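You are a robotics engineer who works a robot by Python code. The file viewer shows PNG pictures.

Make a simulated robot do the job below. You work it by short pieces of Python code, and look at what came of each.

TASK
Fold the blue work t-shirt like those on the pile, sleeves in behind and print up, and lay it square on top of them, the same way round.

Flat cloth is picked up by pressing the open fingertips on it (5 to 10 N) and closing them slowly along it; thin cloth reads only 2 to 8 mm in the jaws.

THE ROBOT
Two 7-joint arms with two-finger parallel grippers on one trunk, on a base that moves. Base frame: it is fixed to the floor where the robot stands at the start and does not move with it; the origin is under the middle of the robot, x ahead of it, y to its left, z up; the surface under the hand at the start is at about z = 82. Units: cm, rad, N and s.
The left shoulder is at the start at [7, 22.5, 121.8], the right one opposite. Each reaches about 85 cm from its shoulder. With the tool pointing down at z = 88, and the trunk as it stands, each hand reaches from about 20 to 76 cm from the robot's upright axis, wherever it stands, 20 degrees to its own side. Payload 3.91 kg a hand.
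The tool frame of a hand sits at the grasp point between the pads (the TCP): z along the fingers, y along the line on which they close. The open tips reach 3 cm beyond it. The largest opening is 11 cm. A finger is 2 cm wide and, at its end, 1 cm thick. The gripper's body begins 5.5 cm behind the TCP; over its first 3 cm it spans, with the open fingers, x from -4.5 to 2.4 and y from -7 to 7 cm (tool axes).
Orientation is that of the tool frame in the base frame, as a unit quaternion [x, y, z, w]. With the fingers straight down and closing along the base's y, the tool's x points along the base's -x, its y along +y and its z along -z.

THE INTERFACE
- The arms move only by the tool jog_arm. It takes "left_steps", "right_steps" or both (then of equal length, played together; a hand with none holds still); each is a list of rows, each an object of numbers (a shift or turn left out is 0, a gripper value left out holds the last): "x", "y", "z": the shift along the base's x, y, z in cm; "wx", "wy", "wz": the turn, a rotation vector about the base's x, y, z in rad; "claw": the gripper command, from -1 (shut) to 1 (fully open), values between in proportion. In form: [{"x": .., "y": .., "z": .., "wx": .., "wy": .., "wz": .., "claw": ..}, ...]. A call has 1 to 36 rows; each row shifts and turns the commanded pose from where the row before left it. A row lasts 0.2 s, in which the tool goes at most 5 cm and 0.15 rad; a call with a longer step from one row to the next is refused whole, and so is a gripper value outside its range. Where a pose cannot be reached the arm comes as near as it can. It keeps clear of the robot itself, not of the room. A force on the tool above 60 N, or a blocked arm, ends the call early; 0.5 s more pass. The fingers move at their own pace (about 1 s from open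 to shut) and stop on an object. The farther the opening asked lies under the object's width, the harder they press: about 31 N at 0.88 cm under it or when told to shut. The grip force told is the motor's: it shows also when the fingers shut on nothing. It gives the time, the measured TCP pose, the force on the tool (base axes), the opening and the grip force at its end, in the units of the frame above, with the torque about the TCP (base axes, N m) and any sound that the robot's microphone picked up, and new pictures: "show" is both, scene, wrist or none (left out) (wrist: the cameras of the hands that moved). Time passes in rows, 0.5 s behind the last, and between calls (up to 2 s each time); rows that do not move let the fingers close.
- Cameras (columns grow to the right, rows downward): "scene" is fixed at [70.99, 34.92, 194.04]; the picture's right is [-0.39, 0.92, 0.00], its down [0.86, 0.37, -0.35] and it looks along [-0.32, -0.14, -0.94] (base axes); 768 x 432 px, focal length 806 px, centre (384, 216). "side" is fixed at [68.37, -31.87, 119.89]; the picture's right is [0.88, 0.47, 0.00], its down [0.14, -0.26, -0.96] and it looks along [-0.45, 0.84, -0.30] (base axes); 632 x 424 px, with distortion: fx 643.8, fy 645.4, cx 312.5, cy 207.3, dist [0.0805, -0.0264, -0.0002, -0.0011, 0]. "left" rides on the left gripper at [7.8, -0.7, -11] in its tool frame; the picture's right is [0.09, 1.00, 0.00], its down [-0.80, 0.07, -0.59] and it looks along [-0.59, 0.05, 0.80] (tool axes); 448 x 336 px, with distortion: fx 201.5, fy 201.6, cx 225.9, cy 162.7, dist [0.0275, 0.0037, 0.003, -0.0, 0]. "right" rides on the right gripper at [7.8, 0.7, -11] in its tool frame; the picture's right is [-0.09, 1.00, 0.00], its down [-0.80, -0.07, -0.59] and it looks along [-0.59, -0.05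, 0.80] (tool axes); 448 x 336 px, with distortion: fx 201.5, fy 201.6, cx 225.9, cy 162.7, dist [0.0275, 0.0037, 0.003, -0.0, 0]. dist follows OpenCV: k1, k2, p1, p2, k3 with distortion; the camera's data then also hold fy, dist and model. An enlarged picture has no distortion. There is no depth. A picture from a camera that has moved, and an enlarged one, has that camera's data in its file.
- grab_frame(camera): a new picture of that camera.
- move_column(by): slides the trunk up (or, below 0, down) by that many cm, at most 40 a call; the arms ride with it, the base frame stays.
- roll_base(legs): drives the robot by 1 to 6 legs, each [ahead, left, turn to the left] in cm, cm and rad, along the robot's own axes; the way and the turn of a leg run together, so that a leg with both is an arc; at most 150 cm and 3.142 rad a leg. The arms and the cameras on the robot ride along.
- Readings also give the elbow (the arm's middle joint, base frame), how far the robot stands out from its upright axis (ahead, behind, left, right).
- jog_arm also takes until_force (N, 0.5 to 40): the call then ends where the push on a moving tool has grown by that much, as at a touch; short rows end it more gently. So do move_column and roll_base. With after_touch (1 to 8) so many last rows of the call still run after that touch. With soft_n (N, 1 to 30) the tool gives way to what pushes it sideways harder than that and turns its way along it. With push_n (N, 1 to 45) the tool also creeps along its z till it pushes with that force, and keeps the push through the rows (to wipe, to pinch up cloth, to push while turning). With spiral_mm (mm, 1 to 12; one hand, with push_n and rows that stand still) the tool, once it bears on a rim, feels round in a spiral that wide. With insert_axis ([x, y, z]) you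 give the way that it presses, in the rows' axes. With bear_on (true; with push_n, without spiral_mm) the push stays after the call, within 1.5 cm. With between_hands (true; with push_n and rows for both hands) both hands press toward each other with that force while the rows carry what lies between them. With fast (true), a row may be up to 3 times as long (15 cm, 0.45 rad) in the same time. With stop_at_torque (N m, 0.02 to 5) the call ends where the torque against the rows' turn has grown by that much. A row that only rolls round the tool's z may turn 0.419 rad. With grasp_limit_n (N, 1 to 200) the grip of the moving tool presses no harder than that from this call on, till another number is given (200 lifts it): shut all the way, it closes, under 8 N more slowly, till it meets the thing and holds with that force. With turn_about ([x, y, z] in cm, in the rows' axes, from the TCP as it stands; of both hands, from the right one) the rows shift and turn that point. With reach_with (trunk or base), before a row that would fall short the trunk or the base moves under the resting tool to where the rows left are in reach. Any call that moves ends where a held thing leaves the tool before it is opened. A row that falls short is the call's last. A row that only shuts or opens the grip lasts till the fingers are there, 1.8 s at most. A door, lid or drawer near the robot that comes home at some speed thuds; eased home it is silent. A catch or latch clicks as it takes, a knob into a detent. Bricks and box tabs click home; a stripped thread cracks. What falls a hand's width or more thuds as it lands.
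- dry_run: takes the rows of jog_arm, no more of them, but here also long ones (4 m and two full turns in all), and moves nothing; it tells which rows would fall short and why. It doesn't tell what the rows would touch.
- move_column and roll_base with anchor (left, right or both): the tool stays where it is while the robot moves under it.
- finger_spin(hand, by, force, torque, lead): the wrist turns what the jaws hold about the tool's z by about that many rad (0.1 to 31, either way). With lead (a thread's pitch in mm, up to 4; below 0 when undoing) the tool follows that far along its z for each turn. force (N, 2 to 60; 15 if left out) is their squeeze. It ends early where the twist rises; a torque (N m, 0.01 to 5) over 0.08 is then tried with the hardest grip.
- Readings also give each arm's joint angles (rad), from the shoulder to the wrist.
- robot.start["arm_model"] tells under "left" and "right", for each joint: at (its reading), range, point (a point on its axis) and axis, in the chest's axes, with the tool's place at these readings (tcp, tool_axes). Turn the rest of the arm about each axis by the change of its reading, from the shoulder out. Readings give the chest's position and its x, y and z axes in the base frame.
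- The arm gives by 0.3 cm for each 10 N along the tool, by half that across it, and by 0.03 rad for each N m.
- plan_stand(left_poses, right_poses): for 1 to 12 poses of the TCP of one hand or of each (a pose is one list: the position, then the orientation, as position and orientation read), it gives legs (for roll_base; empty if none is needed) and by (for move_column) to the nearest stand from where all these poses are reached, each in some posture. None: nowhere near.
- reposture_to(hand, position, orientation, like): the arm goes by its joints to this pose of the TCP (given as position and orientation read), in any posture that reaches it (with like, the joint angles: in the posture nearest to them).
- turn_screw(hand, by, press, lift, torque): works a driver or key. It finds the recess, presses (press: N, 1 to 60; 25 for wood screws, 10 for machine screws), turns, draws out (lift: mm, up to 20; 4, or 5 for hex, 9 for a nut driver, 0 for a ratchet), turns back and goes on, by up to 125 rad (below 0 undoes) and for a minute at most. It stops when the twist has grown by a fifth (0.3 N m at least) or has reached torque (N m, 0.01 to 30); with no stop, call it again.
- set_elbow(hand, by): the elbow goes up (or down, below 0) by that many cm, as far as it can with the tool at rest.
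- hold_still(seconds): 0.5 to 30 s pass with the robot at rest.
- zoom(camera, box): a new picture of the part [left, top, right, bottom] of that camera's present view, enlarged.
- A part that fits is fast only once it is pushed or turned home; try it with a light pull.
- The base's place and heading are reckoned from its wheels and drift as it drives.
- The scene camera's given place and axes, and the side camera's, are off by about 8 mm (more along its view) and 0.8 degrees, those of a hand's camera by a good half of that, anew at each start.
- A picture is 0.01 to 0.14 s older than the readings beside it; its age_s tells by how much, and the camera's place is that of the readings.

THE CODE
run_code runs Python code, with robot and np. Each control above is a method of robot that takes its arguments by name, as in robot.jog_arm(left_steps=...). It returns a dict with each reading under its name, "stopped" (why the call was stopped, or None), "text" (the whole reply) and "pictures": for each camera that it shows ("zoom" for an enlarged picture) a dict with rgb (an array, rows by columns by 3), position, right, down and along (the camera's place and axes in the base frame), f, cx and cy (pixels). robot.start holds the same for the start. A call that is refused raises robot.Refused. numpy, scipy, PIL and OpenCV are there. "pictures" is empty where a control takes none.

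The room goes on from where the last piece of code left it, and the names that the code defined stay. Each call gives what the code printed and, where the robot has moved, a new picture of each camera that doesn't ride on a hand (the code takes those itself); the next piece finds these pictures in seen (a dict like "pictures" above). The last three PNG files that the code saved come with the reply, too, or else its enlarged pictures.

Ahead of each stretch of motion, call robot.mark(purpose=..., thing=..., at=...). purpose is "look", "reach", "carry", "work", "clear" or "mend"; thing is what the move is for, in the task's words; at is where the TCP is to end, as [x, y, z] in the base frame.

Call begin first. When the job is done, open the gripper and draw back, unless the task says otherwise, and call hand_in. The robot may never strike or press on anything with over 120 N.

Request:
begin()

```text
The code runs in /workdir/runs/start0.
clock: 0.0
left_position: [36.1, 38.39, 105.85]
left_orientation: [0.0, 1.0, 0.0, 0.0]
left_ft_force: [0.0, 0.0, 0.0]
left_wrist_torque: [0.0, 0.0, 0.0]
left_opening: 10.99
left_finger_force: 0.2
left_joint angles: [0.03, 2.169, 0.009, 2.168, -1.237, 0.504, 2.248]
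left_elbow: [8.5, 47.3, 138.8]
right_position: [43.74, 7.62, 103.17]
right_orientation: [0.0, 1.0, 0.0, 0.0]
right_ft_force: [0.0, 0.0, 0.0]
right_wrist_torque: [0.0, 0.0, 0.0]
right_opening: 10.99
right_finger_force: 0.0
right_joint angles: [2.461, -0.201, -2.318, 1.662, -0.531, 0.784, -2.756]
right_elbow: [26.4, -15.1, 143.6]
trunk travel left (down, up): [-71.3, 22.7]
robot x, y, heading: [-0.33, -0.08, -0.001]
stands out: [49.0, 26.0, 56.0, 29.0]
chest position: [0.39, 0.27, 121.81]
chest axes: [[1.0, 0.0, -0.0032], [0.0, 1.0, -0.0022], [0.0032, 0.0022, 1.0]]
at 0 s; pictures: scene, side
```

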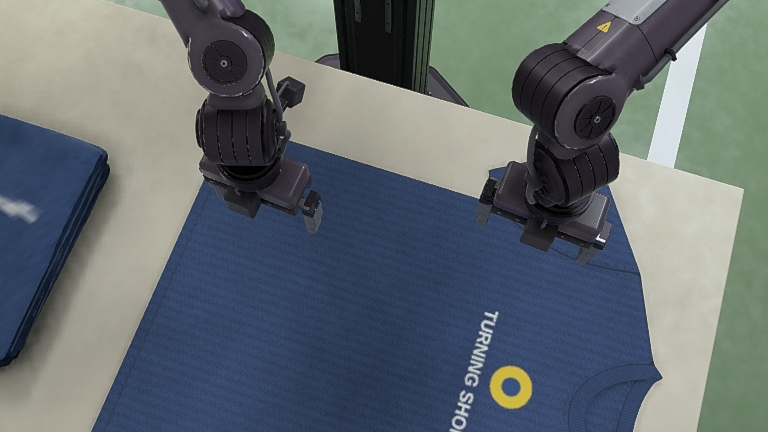

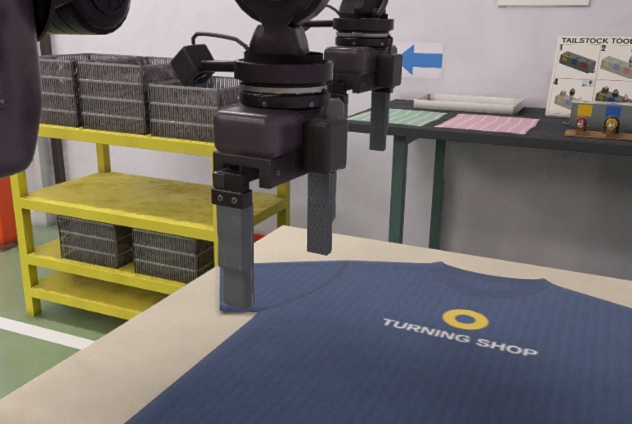

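```python
from PIL import Image
import cv2
print(robot.start.keys())
print(robot.start['text'] if 'text' in robot.start else '')
print(robot.start['arm_model'])
P={}
for c in ['scene','side','left','right']:
    r=robot.grab_frame(camera=c)
    P[c]=r['pictures'][c]
    print(c,{k:v for k,v in P[c].items() if k!='rgb'})
for c in ['left','right']:
    Image.fromarray(P[c]['rgb']).resize((896,672),Image.LANCZOS).save(c+'.png')
Image.fromarray(P['scene']['rgb']).resize((1536,864),Image.LANCZOS).save('scene.png')
```

```text
dict_keys(['stopped', 'text', 'clock', 'left_position', 'left_orientation', 'left_ft_force', 'left_wrist_torque', 'left_opening', 'left_finger_force', 'left_joint angles', 'left_elbow', 'right_position', 'right_orientation', 'right_ft_force', 'right_wrist_torque', 'right_opening', 'right_finger_force', 'right_joint angles', 'right_elbow', 'trunk travel left (down, up)', 'robot x, y, heading', 'stands out', 'chest position', 'chest axes', 'pictures', 'arm_model'])
clock: 0.0
left_position: [36.1, 38.39, 105.85]
left_orientation: [0.0, 1.0, 0.0, 0.0]
left_ft_force: [0.0, 0.0, 0.0]
left_wrist_torque: [0.0, 0.0, 0.0]
left_opening: 10.99
left_finger_force: 0.2
left_joint angles: [0.03, 2.169, 0.009, 2.168, -1.237, 0.504, 2.248]
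left_elbow: [8.5, 47.3, 138.8]
right_position: [43.74, 7.62, 103.17]
right_orientation: [0.0, 1.0, 0.0, 0.0]
right_ft_force: [0.0, 0.0, 0.0]
right_wrist_torque: [0.0, 0.0, 0.0]
right_opening: 10.99
right_finger_force: 0.0
right_joint angles: [2.461, -0.201, -2.318, 1.662, -0.531, 0.784, -2.756]
right_elbow: [26.4, -15.1, 143.6]
trunk travel left (down, up): [-71.3, 22.7]
robot x, y, heading: [-0.33, -0.08, -0.001]
stands out: [49.0, 26.0, 56.0, 29.0]
chest position: [0.39, 0.27, 121.81]
chest axes: [[1.0, 0.0, -0.0032], [0.0, 1.0, -0.0022], [0.0032, 0.0022, 1.0]]
{'left': {'at': [0.03019, 2.16875, 0.00873, 2.16735, -1.23691, 0.50527, 2.24851], 'range': [[-1.15192, 2.96706], [-0.40143, 2.56563], [-2.56563, 2.56563], [0.03491, 2.51327], [-1.46608, 1.46608], [-2.00713, 2.00713], [-3.00197, 3.00197]], 'point': [[6.61, 15.23, 0.07], [6.61, 22.23, 0.09], [6.44, 29.66, 5.17], [8.04, 46.98, 17.1], [32.99, 35.01, 10.0], [35.31, 37.86, 3.46], [35.34, 37.88, -2.04]], 'axis': [[0.0, -1.0, -0.0022], [0.9994, -0.0001, 0.0333], [0.0188, -0.8253, -0.5644], [0.0363, 0.5647, -0.8245], [-0.5458, -0.6799, -0.4897], [-0.779, 0.627, -0.0023], [-0.0059, -0.0036, 1.0]], 'slides': [False, False, False, False, False, False, False], 'tcp': [35.42, 37.93, -15.54], 'tool_axes': [[-1.0, 0.0, -0.0059], [0.0, 1.0, 0.0036], [0.0059, 0.0036, -1.0]]}, 'right': {'at': [2.46004, -0.20159, -2.3171, 1.6619, -0.52988, 0.784, -2.75622], 'range': [[-1.15192, 2.96706], [-0.40143, 2.56563], [-2.56563, 2.56563], [0.03491, 2.51327], [-1.46608, 1.46608], [-2.00713, 2.00713], [-3.00197, 3.00197]], 'point': [[6.61, -15.77, 0.01], [6.61, -22.77, -0.01], [12.14, -20.98, 6.86], [25.92, -15.37, 21.81], [38.02, 5.09, 5.96], [42.96, 7.1, 0.69], [43.0, 7.12, -4.81]], 'axis': [[0.0, -1.0, -0.0022], [0.7787, 0.0014, -0.6274], [0.6147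, 0.1985, 0.7633], [-0.657, 0.6644, 0.3563], [0.6519, 0.2633, 0.7111], [-0.3755, 0.9268, 0.0011], [0.0062, 0.0037, -1.0]], 'slides': [False, False, False, False, False, False, False], 'tcp': [43.08, 7.17, -18.31], 'tool_axes': [[-1.0, 0.0004, -0.0062], [0.0004, 1.0, 0.0037], [0.0062, 0.0037, -1.0]]}}
scene {'position': array([ 70.99,  34.92, 194.04]), 'right': array([-0.3901,  0.9208,  0.    ]), 'down': array([ 0.8636,  0.3659, -0.347 ]), 'along': array([-0.3195, -0.1354, -0.9379]), 'f': 806.1, 'cx': 384.0, 'cy': 216.0, 'age_s': 0.123}
side {'position': array([ 68.37, -31.87, 119.89]), 'right': array([0.8814, 0.4724, 0.    ]), 'down': array([ 0.1396, -0.2604, -0.9554]), 'along': array([-0.4513,  0.8421, -0.2954]), 'f': 643.8, 'cx': 312.5, 'cy': 207.3, 'fy': 645.4, 'dist': array([ 0.0805, -0.0264, -0.0002, -0.0011,  0.    ]), 'model': 'radial', 'age_s': 0.119}
left {'position': array([ 28.41,  37.84, 116.77]), 'right': array([-0.0881,  0.9961, -0.0015]), 'down': array([0.8017, 0.0718, 0.5934]), 'along': array([ 0.5912,  0.0511, -0.8049]), 'f': 201.5, 'cx': 225.9, 'cy': 162.7, 'fy': 201.6, 'dist': array([ 0.0275,  0.0037,  0.003 , -0.    ,  0.    ]), 'model': 'radial', 'age_s': 0.136}
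right {'position': array([ 35.97,   8.27, 114.24]), 'right': array([ 0.0882,  0.9961, -0.0016]), 'down': array([ 0.8015, -0.0701,  0.5939]), 'along': array([ 0.5914, -0.0537, -0.8046]), 'f': 201.5, 'cx': 225.9, 'cy': 162.7, 'fy': 201.6, 'dist': array([ 0.0275,  0.0037,  0.003 , -0.    ,  0.    ]), 'model': 'radial', 'age_s': 0.127}
at 0 s; pictures: left.png, right.png, scene.png
```

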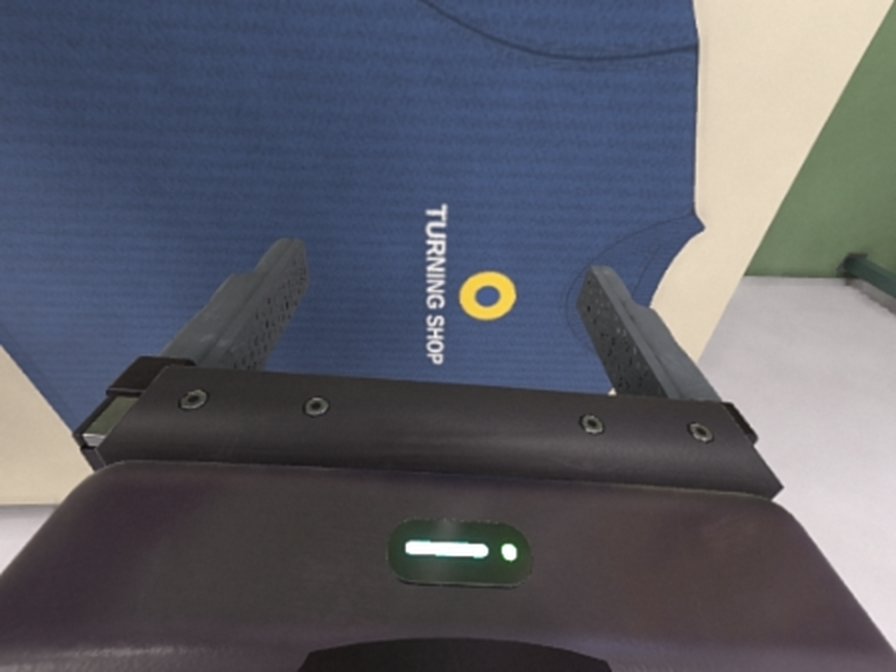

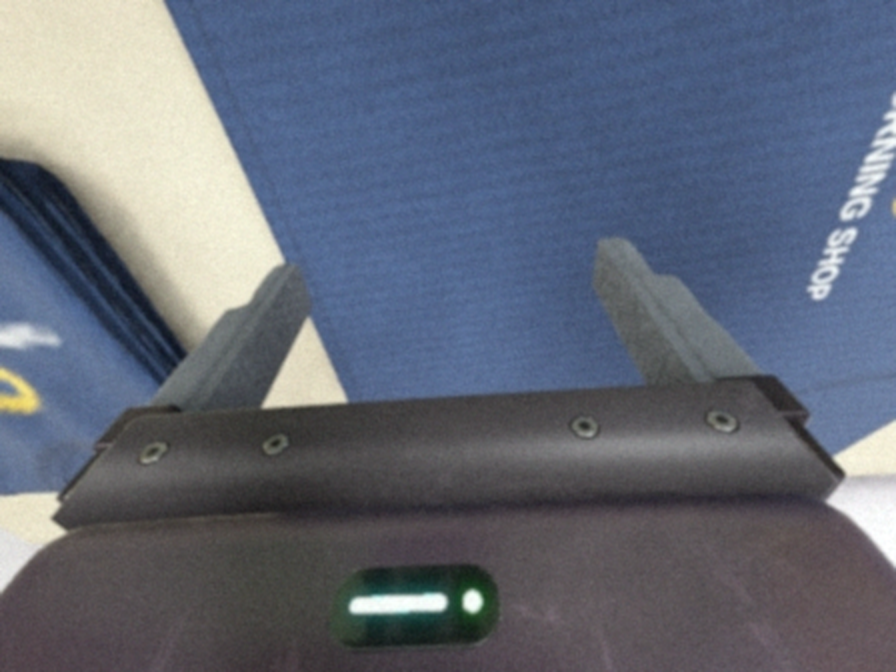

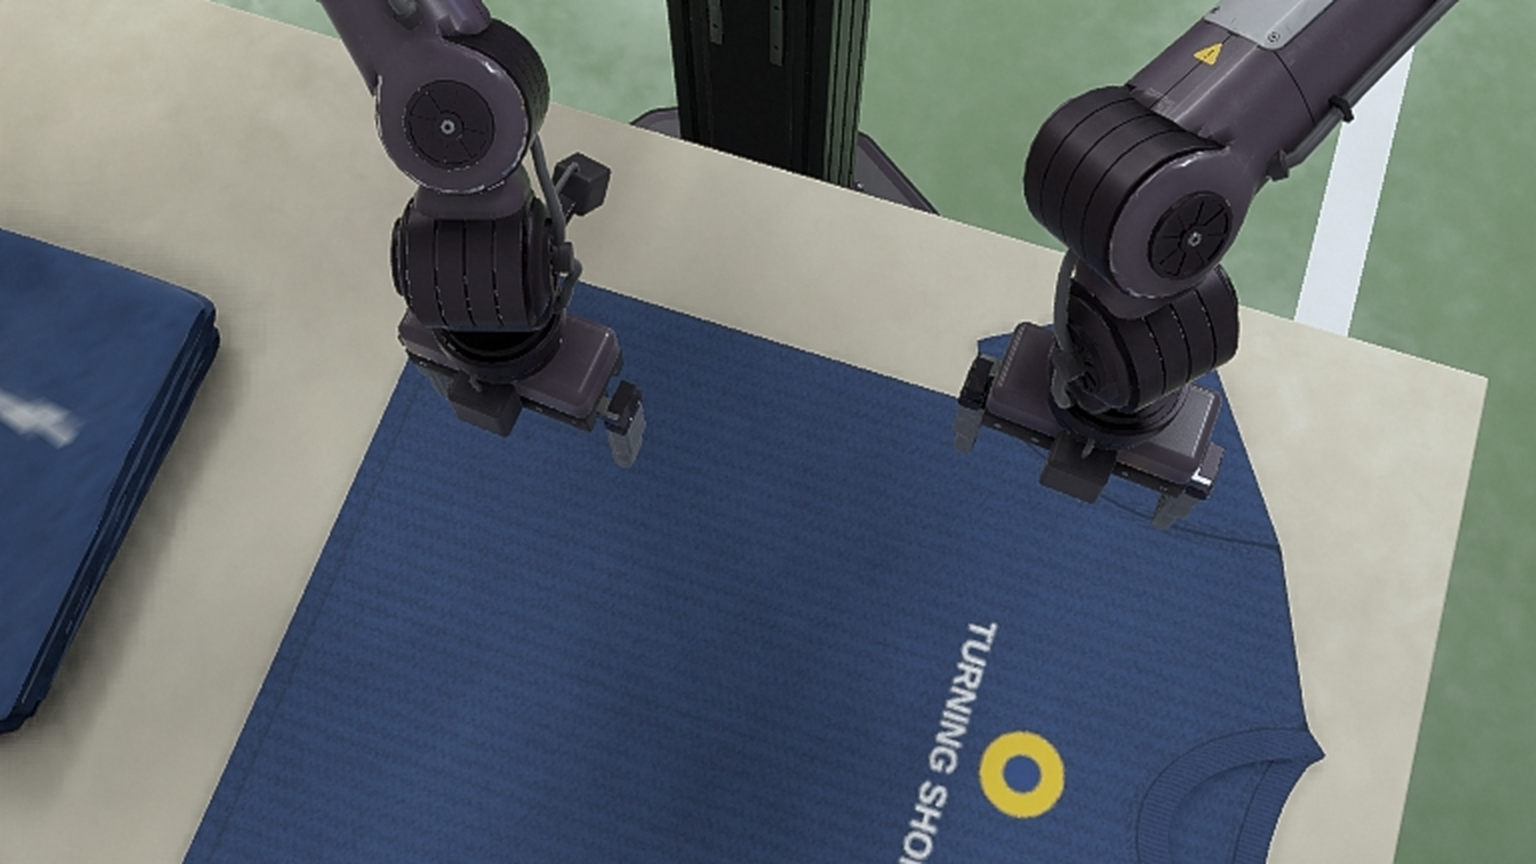

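```python
from PIL import ImageDraw
def proj(p,X):
    X=np.asarray(X,float); d=X-np.asarray(p['position'])
    x=d@np.asarray(p['right']); y=d@np.asarray(p['down']); z=d@np.asarray(p['along'])
    z=np.where(z>1e-3,z,np.nan)
    x=x/z;y=y/z
    if 'dist' in p and p['dist'] is not None:
        k1,k2,p1,p2,k3=p['dist']; r2=x*x+y*y
        r2=np.where(r2<4,r2,np.nan)
        rad=1+k1*r2+k2*r2**2+k3*r2**3
        x,y=x*rad+2*p1*x*y+p2*(r2+2*x*x), y*rad+p1*(r2+2*y*y)+2*p2*x*y
    return np.stack([p['f']*x+p['cx'],p.get('fy',p['f'])*y+p['cy']],-1)
def ray(p,u,v):
    K=np.array([[p['f'],0,p['cx']],[0,p.get('fy',p['f']),p['cy']],[0,0,1]])
    D=np.asarray(p['dist'],float) if p.get('dist') is not None else np.zeros(5)
    x,y=cv2.undistortPoints(np.array([[[u,v]]],float),K,D)[0,0]
    d=x*np.asarray(p['right'])+y*np.asarray(p['down'])+np.asarray(p['along'])
    return np.asarray(p['position'],float),d/np.linalg.norm(d)
def back(p,u,v,z=82):
    o,d=ray(p,u,v); return o+d*(z-o[2])/d[2]
def ortho(p,z=82,xr=(0,120),yr=(-70,70),s=8,grid=10,name=None,gain=1.0):
    # picture: up = +x, left = +y
    xs=np.arange(xr[1],xr[0],-1/s); ys=np.arange(yr[1],yr[0],-1/s)
    X,Y=np.meshgrid(xs,ys,indexing='ij')
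    uv=proj(p,np.stack([X,Y,np.full_like(X,z)],-1))
    uv=np.nan_to_num(uv,nan=-10).astype(np.float32)
    im=cv2.remap(np.ascontiguousarray(p['rgb']),uv[...,0],uv[...,1],cv2.INTER_CUBIC)
    if gain!=1: im=np.clip(im.astype(float)*gain,0,255).astype(np.uint8)
    I=Image.fromarray(im); 
    if grid:
        D=ImageDraw.Draw(I,'RGBA')
        for x in np.arange(np.ceil(xr[0]/grid)*grid,xr[1],grid):
            v=(xr[1]-x)*s; D.line([(0,v),(I.width,v)],fill=(255,60,60,90)); D.text((2,v-11),'x%d'%x,fill=(255,255,0,255))
        for y in np.arange(np.ceil(yr[0]/grid)*grid,yr[1],grid):
            u=(yr[1]-y)*s; D.line([(u,0),(u,I.height)],fill=(255,60,60,90)); D.text((u+2,2),'y%d'%y,fill=(255,255,0,255))
    if name: I.save(name)
    return I
ortho(P['scene'],name='o_scene.png')
ortho(P['side'],name='o_side.png')
a=ortho(P['left'],s=6);b=ortho(P['right'],s=6)
I=Image.new('RGB',(a.width*2,a.height));I.paste(a,(0,0));I.paste(b,(a.width,0));I.save('o_hands.png')
```

```text
at 0 s; pictures: o_scene.png, o_side.png, o_hands.png
```

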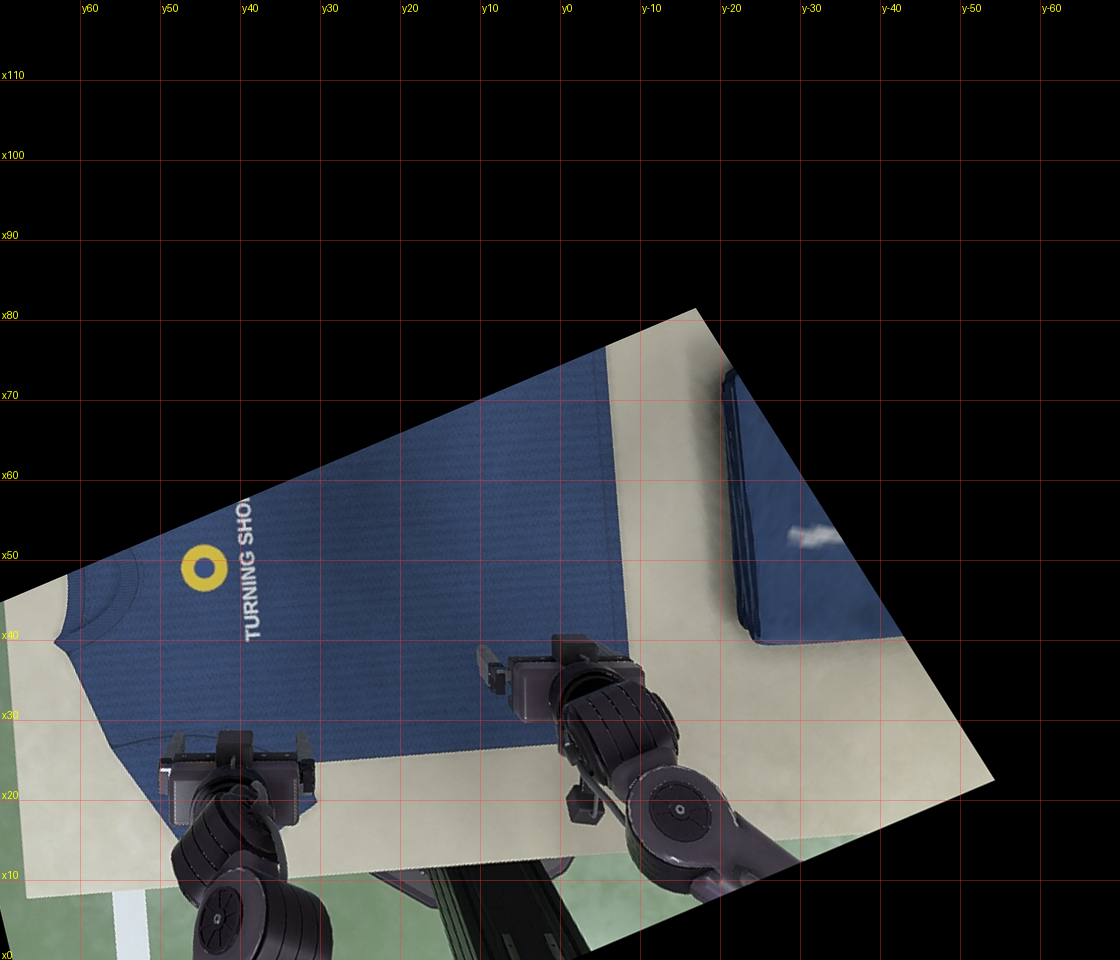

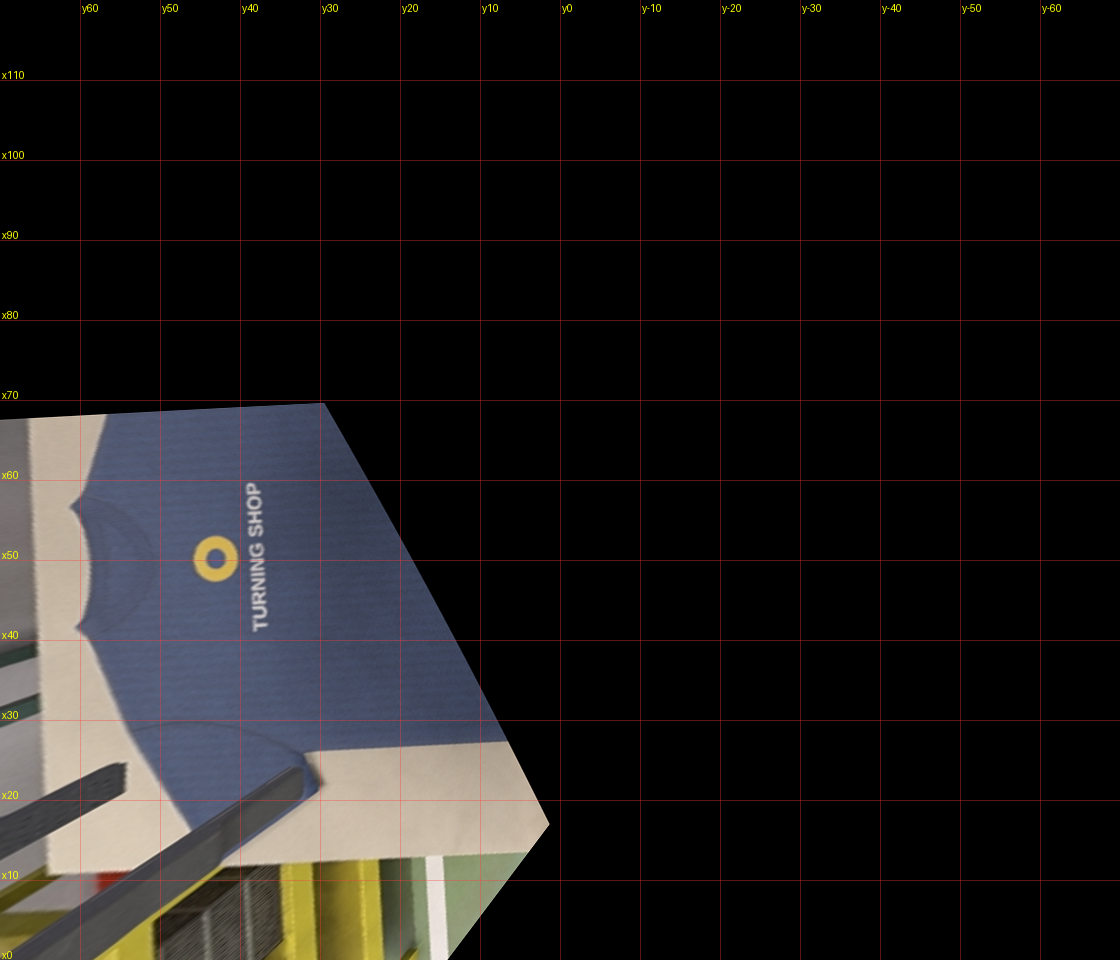

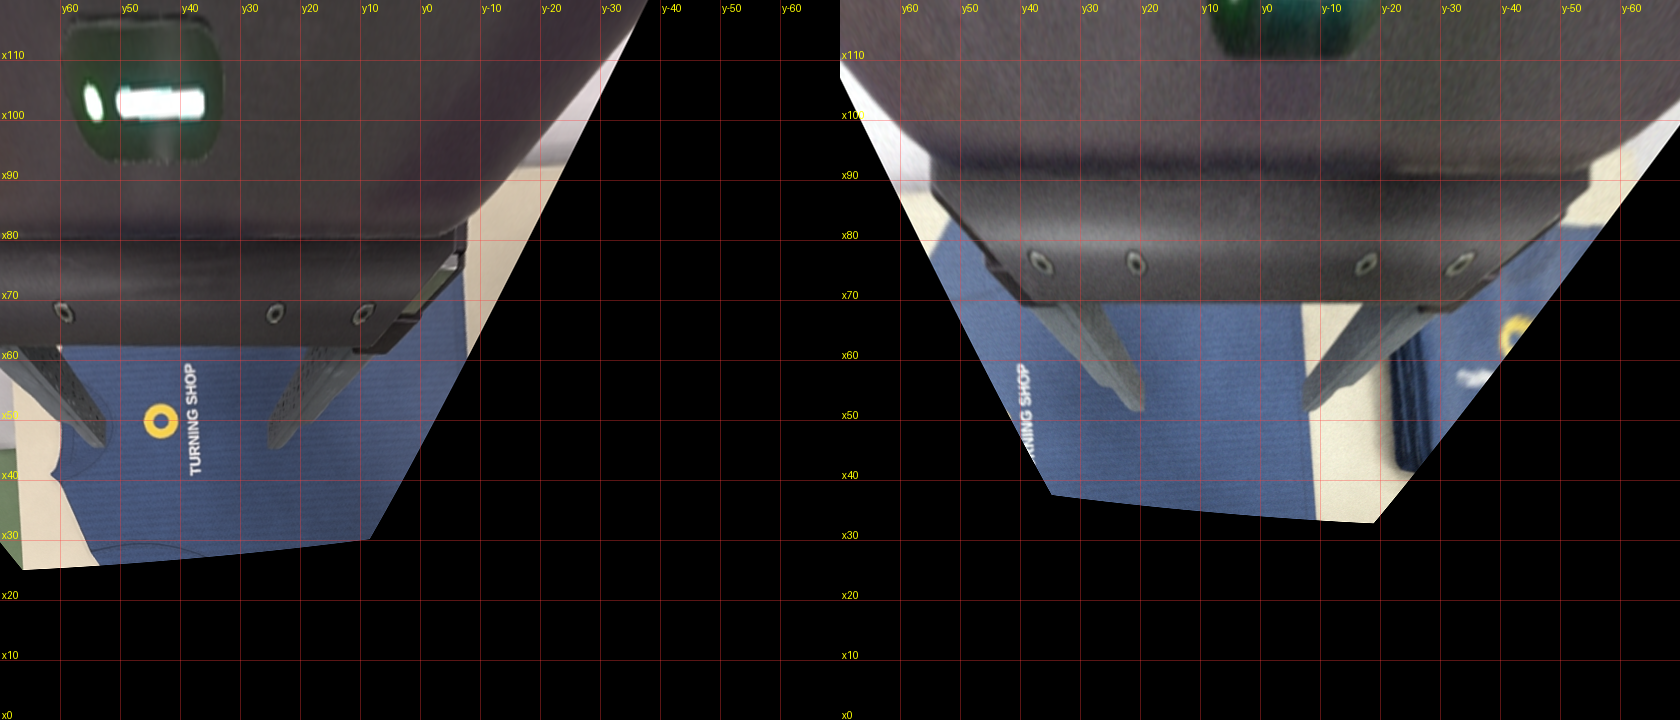

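```python
Z={}
Z['s_pile']=robot.zoom(camera='scene',box=[0,100,180,380])['pictures']['zoom']
Z['r_pile']=robot.zoom(camera='right',box=[0,60,170,280])['pictures']['zoom']
Z['side_sh']=robot.zoom(camera='side',box=[180,220,632,424])['pictures']['zoom']
for k,v in Z.items(): print(k,v['rgb'].shape,{a:b for a,b in v.items() if a!='rgb'})
```

```text
s_pile (432, 768, 3) {'position': array([ 70.99,  34.92, 194.04]), 'right': array([-0.3901,  0.9208,  0.    ]), 'down': array([ 0.8636,  0.3659, -0.347 ]), 'along': array([-0.3195, -0.1354, -0.9379]), 'f': 1243.7, 'cx': 592.5, 'cy': 179.0, 'age_s': 0.123}
r_pile (333, 448, 3) {'position': array([ 35.97,   8.27, 114.24]), 'right': array([ 0.0882,  0.9961, -0.0016]), 'down': array([ 0.8015, -0.0701,  0.5939]), 'along': array([ 0.5914, -0.0537, -0.8046]), 'f': 308.5, 'cx': 350.2, 'cy': 156.3, 'age_s': 0.127}
side_sh (421, 632, 3) {'position': array([ 68.37, -31.87, 119.89]), 'right': array([0.8814, 0.4724, 0.    ]), 'down': array([ 0.1396, -0.2604, -0.9554]), 'along': array([-0.4513,  0.8421, -0.2954]), 'f': 911.5, 'cx': 186.8, 'cy': 116.6, 'age_s': 0.119}
at 0 s; pictures: 006_zoom.png, 007_zoom.png, 008_zoom.png
```

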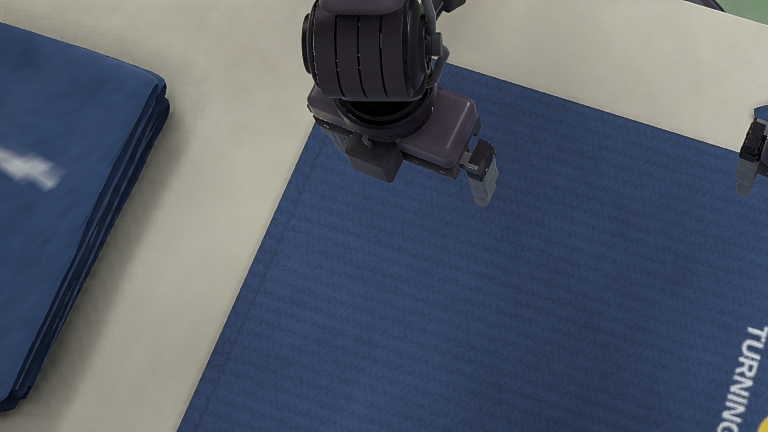

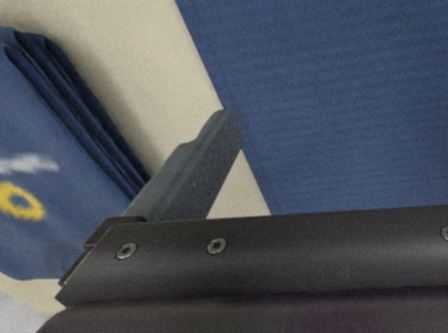

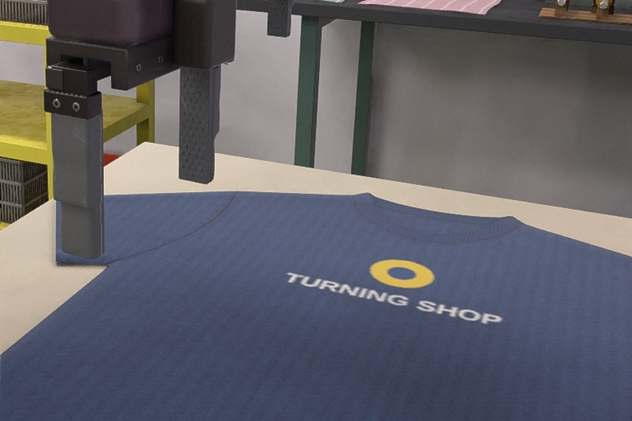

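```python
Z['r_pile2']=robot.zoom(camera='right',box=[0,60,110,170])['pictures']['zoom']
Z['r_pile3']=robot.zoom(camera='right',box=[0,150,110,270])['pictures']['zoom']
def side_by_side(ims,name):
    I=Image.new('RGB',(sum(i.width for i in ims),max(i.height for i in ims)));x=0
    for i in ims: I.paste(i,(x,0));x+=i.width
    I.save(name)
side_by_side([ortho(Z['s_pile'],z=86,xr=(30,90),yr=(-55,-5),s=14,grid=5,gain=1.5),ortho(Z['r_pile'],z=86,xr=(30,90),yr=(-55,-5),s=14,grid=5,gain=1.3)],'pile86.png')
side_by_side([ortho(P['scene'],z=82,xr=(5,80),yr=(25,72),s=11,grid=5,gain=1.3),ortho(Z['side_sh'],z=82,xr=(5,80),yr=(25,72),s=11,grid=5,gain=1.2),ortho(P['left'],z=82,xr=(5,80),yr=(25,72),s=11,grid=5,gain=1.2)],'sh82.png')
side_by_side([Image.fromarray(np.clip(Z[k]['rgb']*1.5,0,255).astype(np.uint8)).resize((896,672),Image.LANCZOS) for k in ['r_pile2','r_pile3']],'rp.png')
```

```text
at 0 s; pictures: pile86.png, sh82.png, rp.png
```

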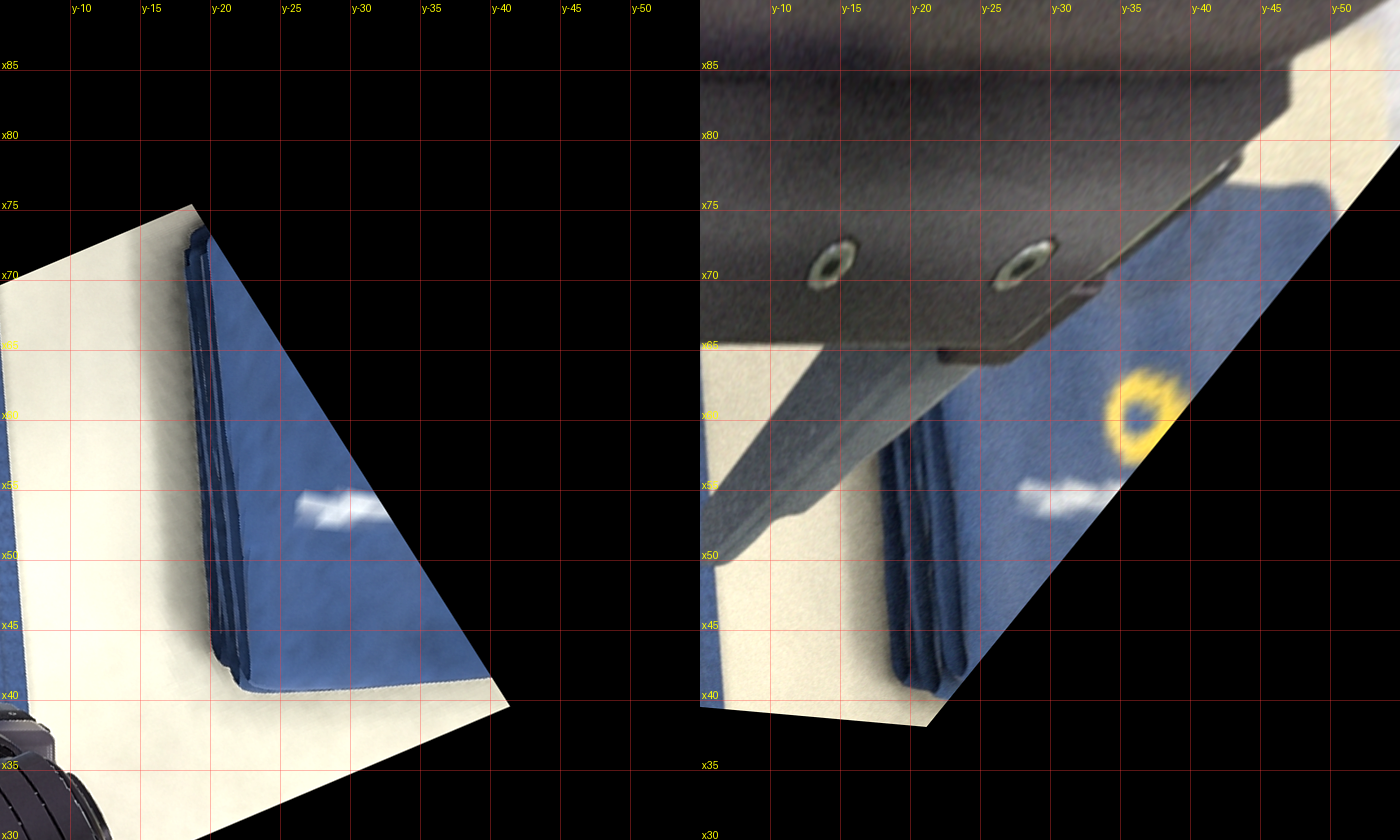

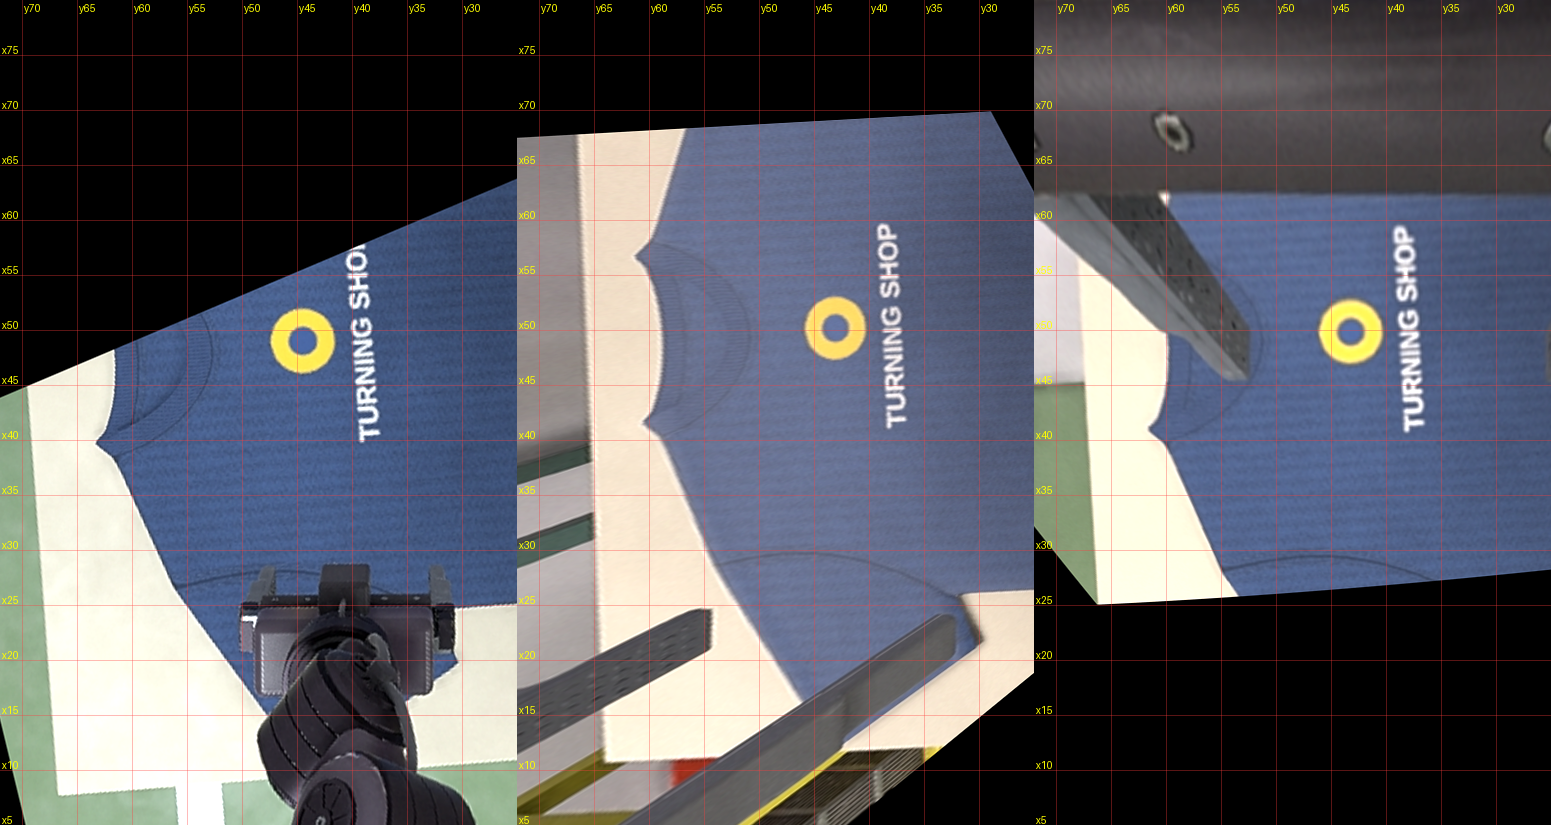

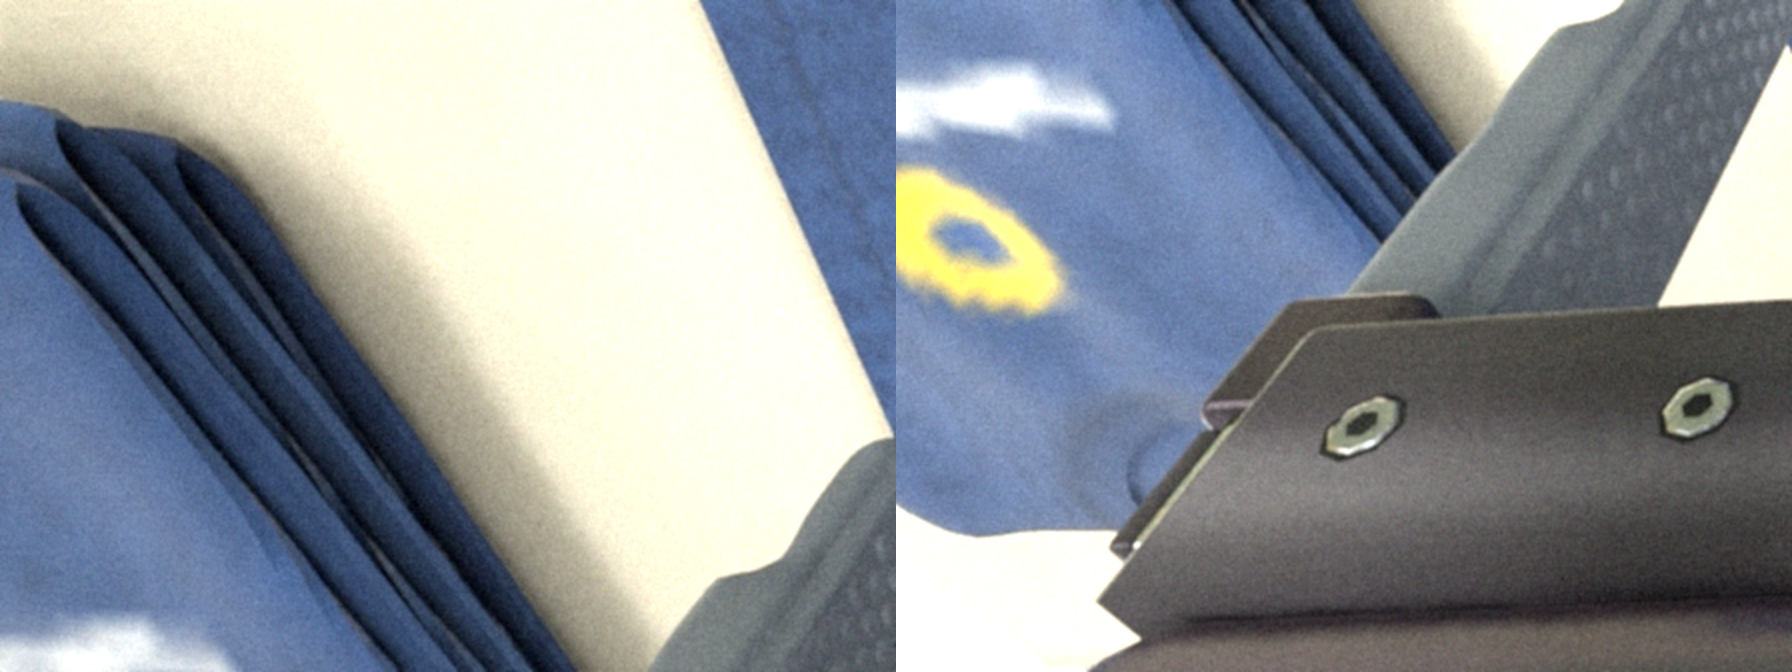

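```python
from scipy.spatial.transform import Rotation as Rot
def tipbox(pos,q,op):
    R=Rot.from_quat(q).as_matrix(); out=[]
    for sg in (-1,1):
        out.append([np.array(pos)+R@np.array([a,sg*(op/2+b),3]) for a,b in [(-1,0),(1,0),(1,1),(-1,1)]])
    return np.array(out)
S=robot.start
TB={h:tipbox(S[h+'_position'],S[h+'_orientation'],S[h+'_opening']) for h in ('left','right')}
def crop(p,c,half=30,k=8,polys=[]):
    u0=int(round(c[0]))-half; v0=int(round(c[1]))-half
    I=Image.fromarray(np.clip(p['rgb']*1.4,0,255).astype(np.uint8)).crop((u0,v0,u0+2*half,v0+2*half)).resize((2*half*k,2*half*k),Image.BICUBIC)
    D=ImageDraw.Draw(I)
    for pl in polys:
        pts=[((u-u0+0.5)*k,(v-v0+0.5)*k) for u,v in pl]; D.line(pts+[pts[0]],fill=(255,0,0))
    D.text((2,2),'%d,%d'%(u0,v0),fill=(255,255,0))
    return I
for cam in ('scene','side'):
    ims=[]
    for h in ('left','right'):
        for f in TB[h]:
            uv=proj(P[cam],f); print(cam,h,uv.mean(0).round(1)); ims.append(crop(P[cam],uv.mean(0),half=26,polys=[uv]))
    side_by_side(ims,'tips_'+cam+'.png')
```

```text
scene left [477.8 220.9]
scene left [572.7 258.1]
scene right [224.5 191. ]
scene right [311.3 226.1]
side left [329.3 163.9]
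side left [370.8 145. ]
side right [228.3 303.2]
side right [310.  248.9]
at 0 s; pictures: tips_scene.png, tips_side.png
```

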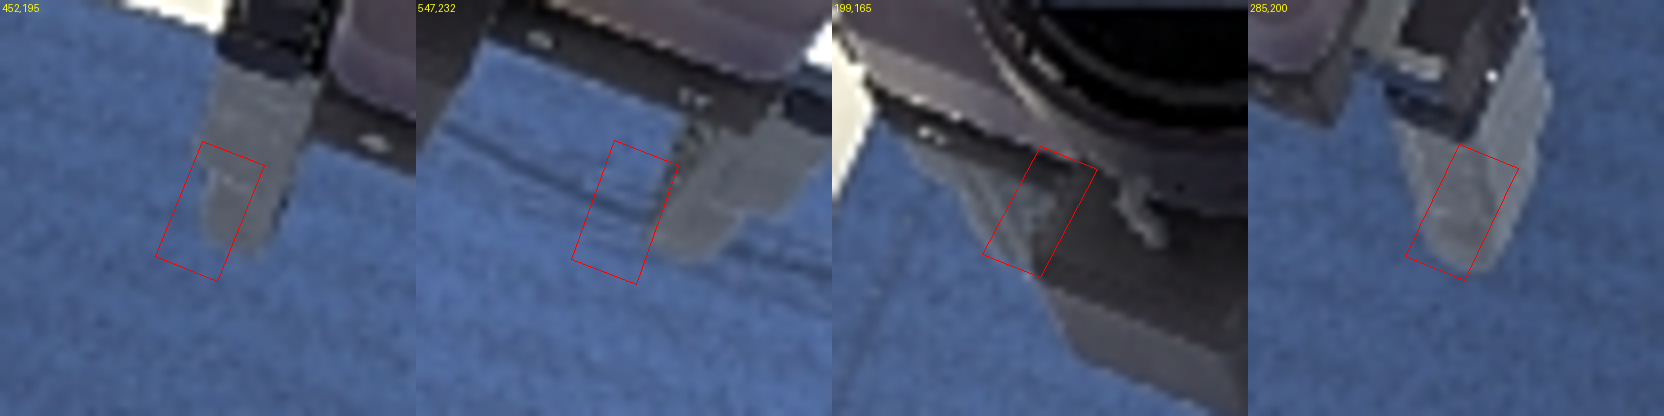

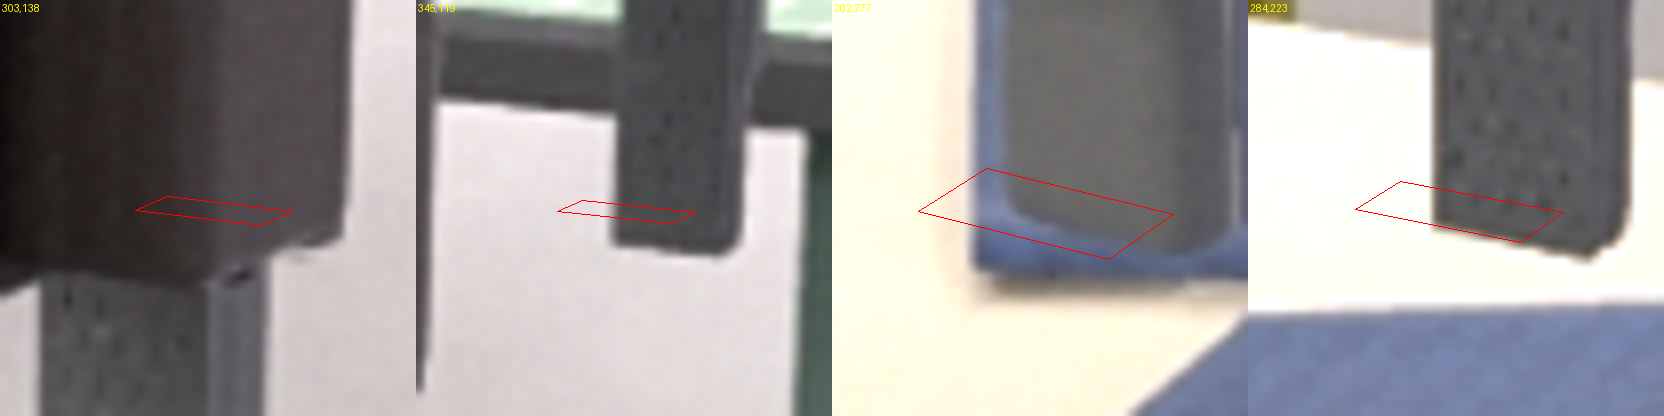

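```python
ims=[]
for h in ('left','right'):
    for f in TB[h]:
        uv=proj(P[h],f); print(h,uv.mean(0).round(1)); ims.append(crop(P[h],uv.mean(0),half=26,polys=[uv]))
side_by_side(ims,'tips_h.png')
side_by_side([ortho(P[c],z=82,xr=(20,85),yr=(-15,45),s=9,grid=5,gain=1.3) for c in ('scene','left','right')],'hem82.png')
```

```text
left [146.3 129.8]
left [299.7 141.9]
right [152.3 141.7]
right [304.1 129.9]
at 0 s; pictures: tips_h.png, hem82.png
```

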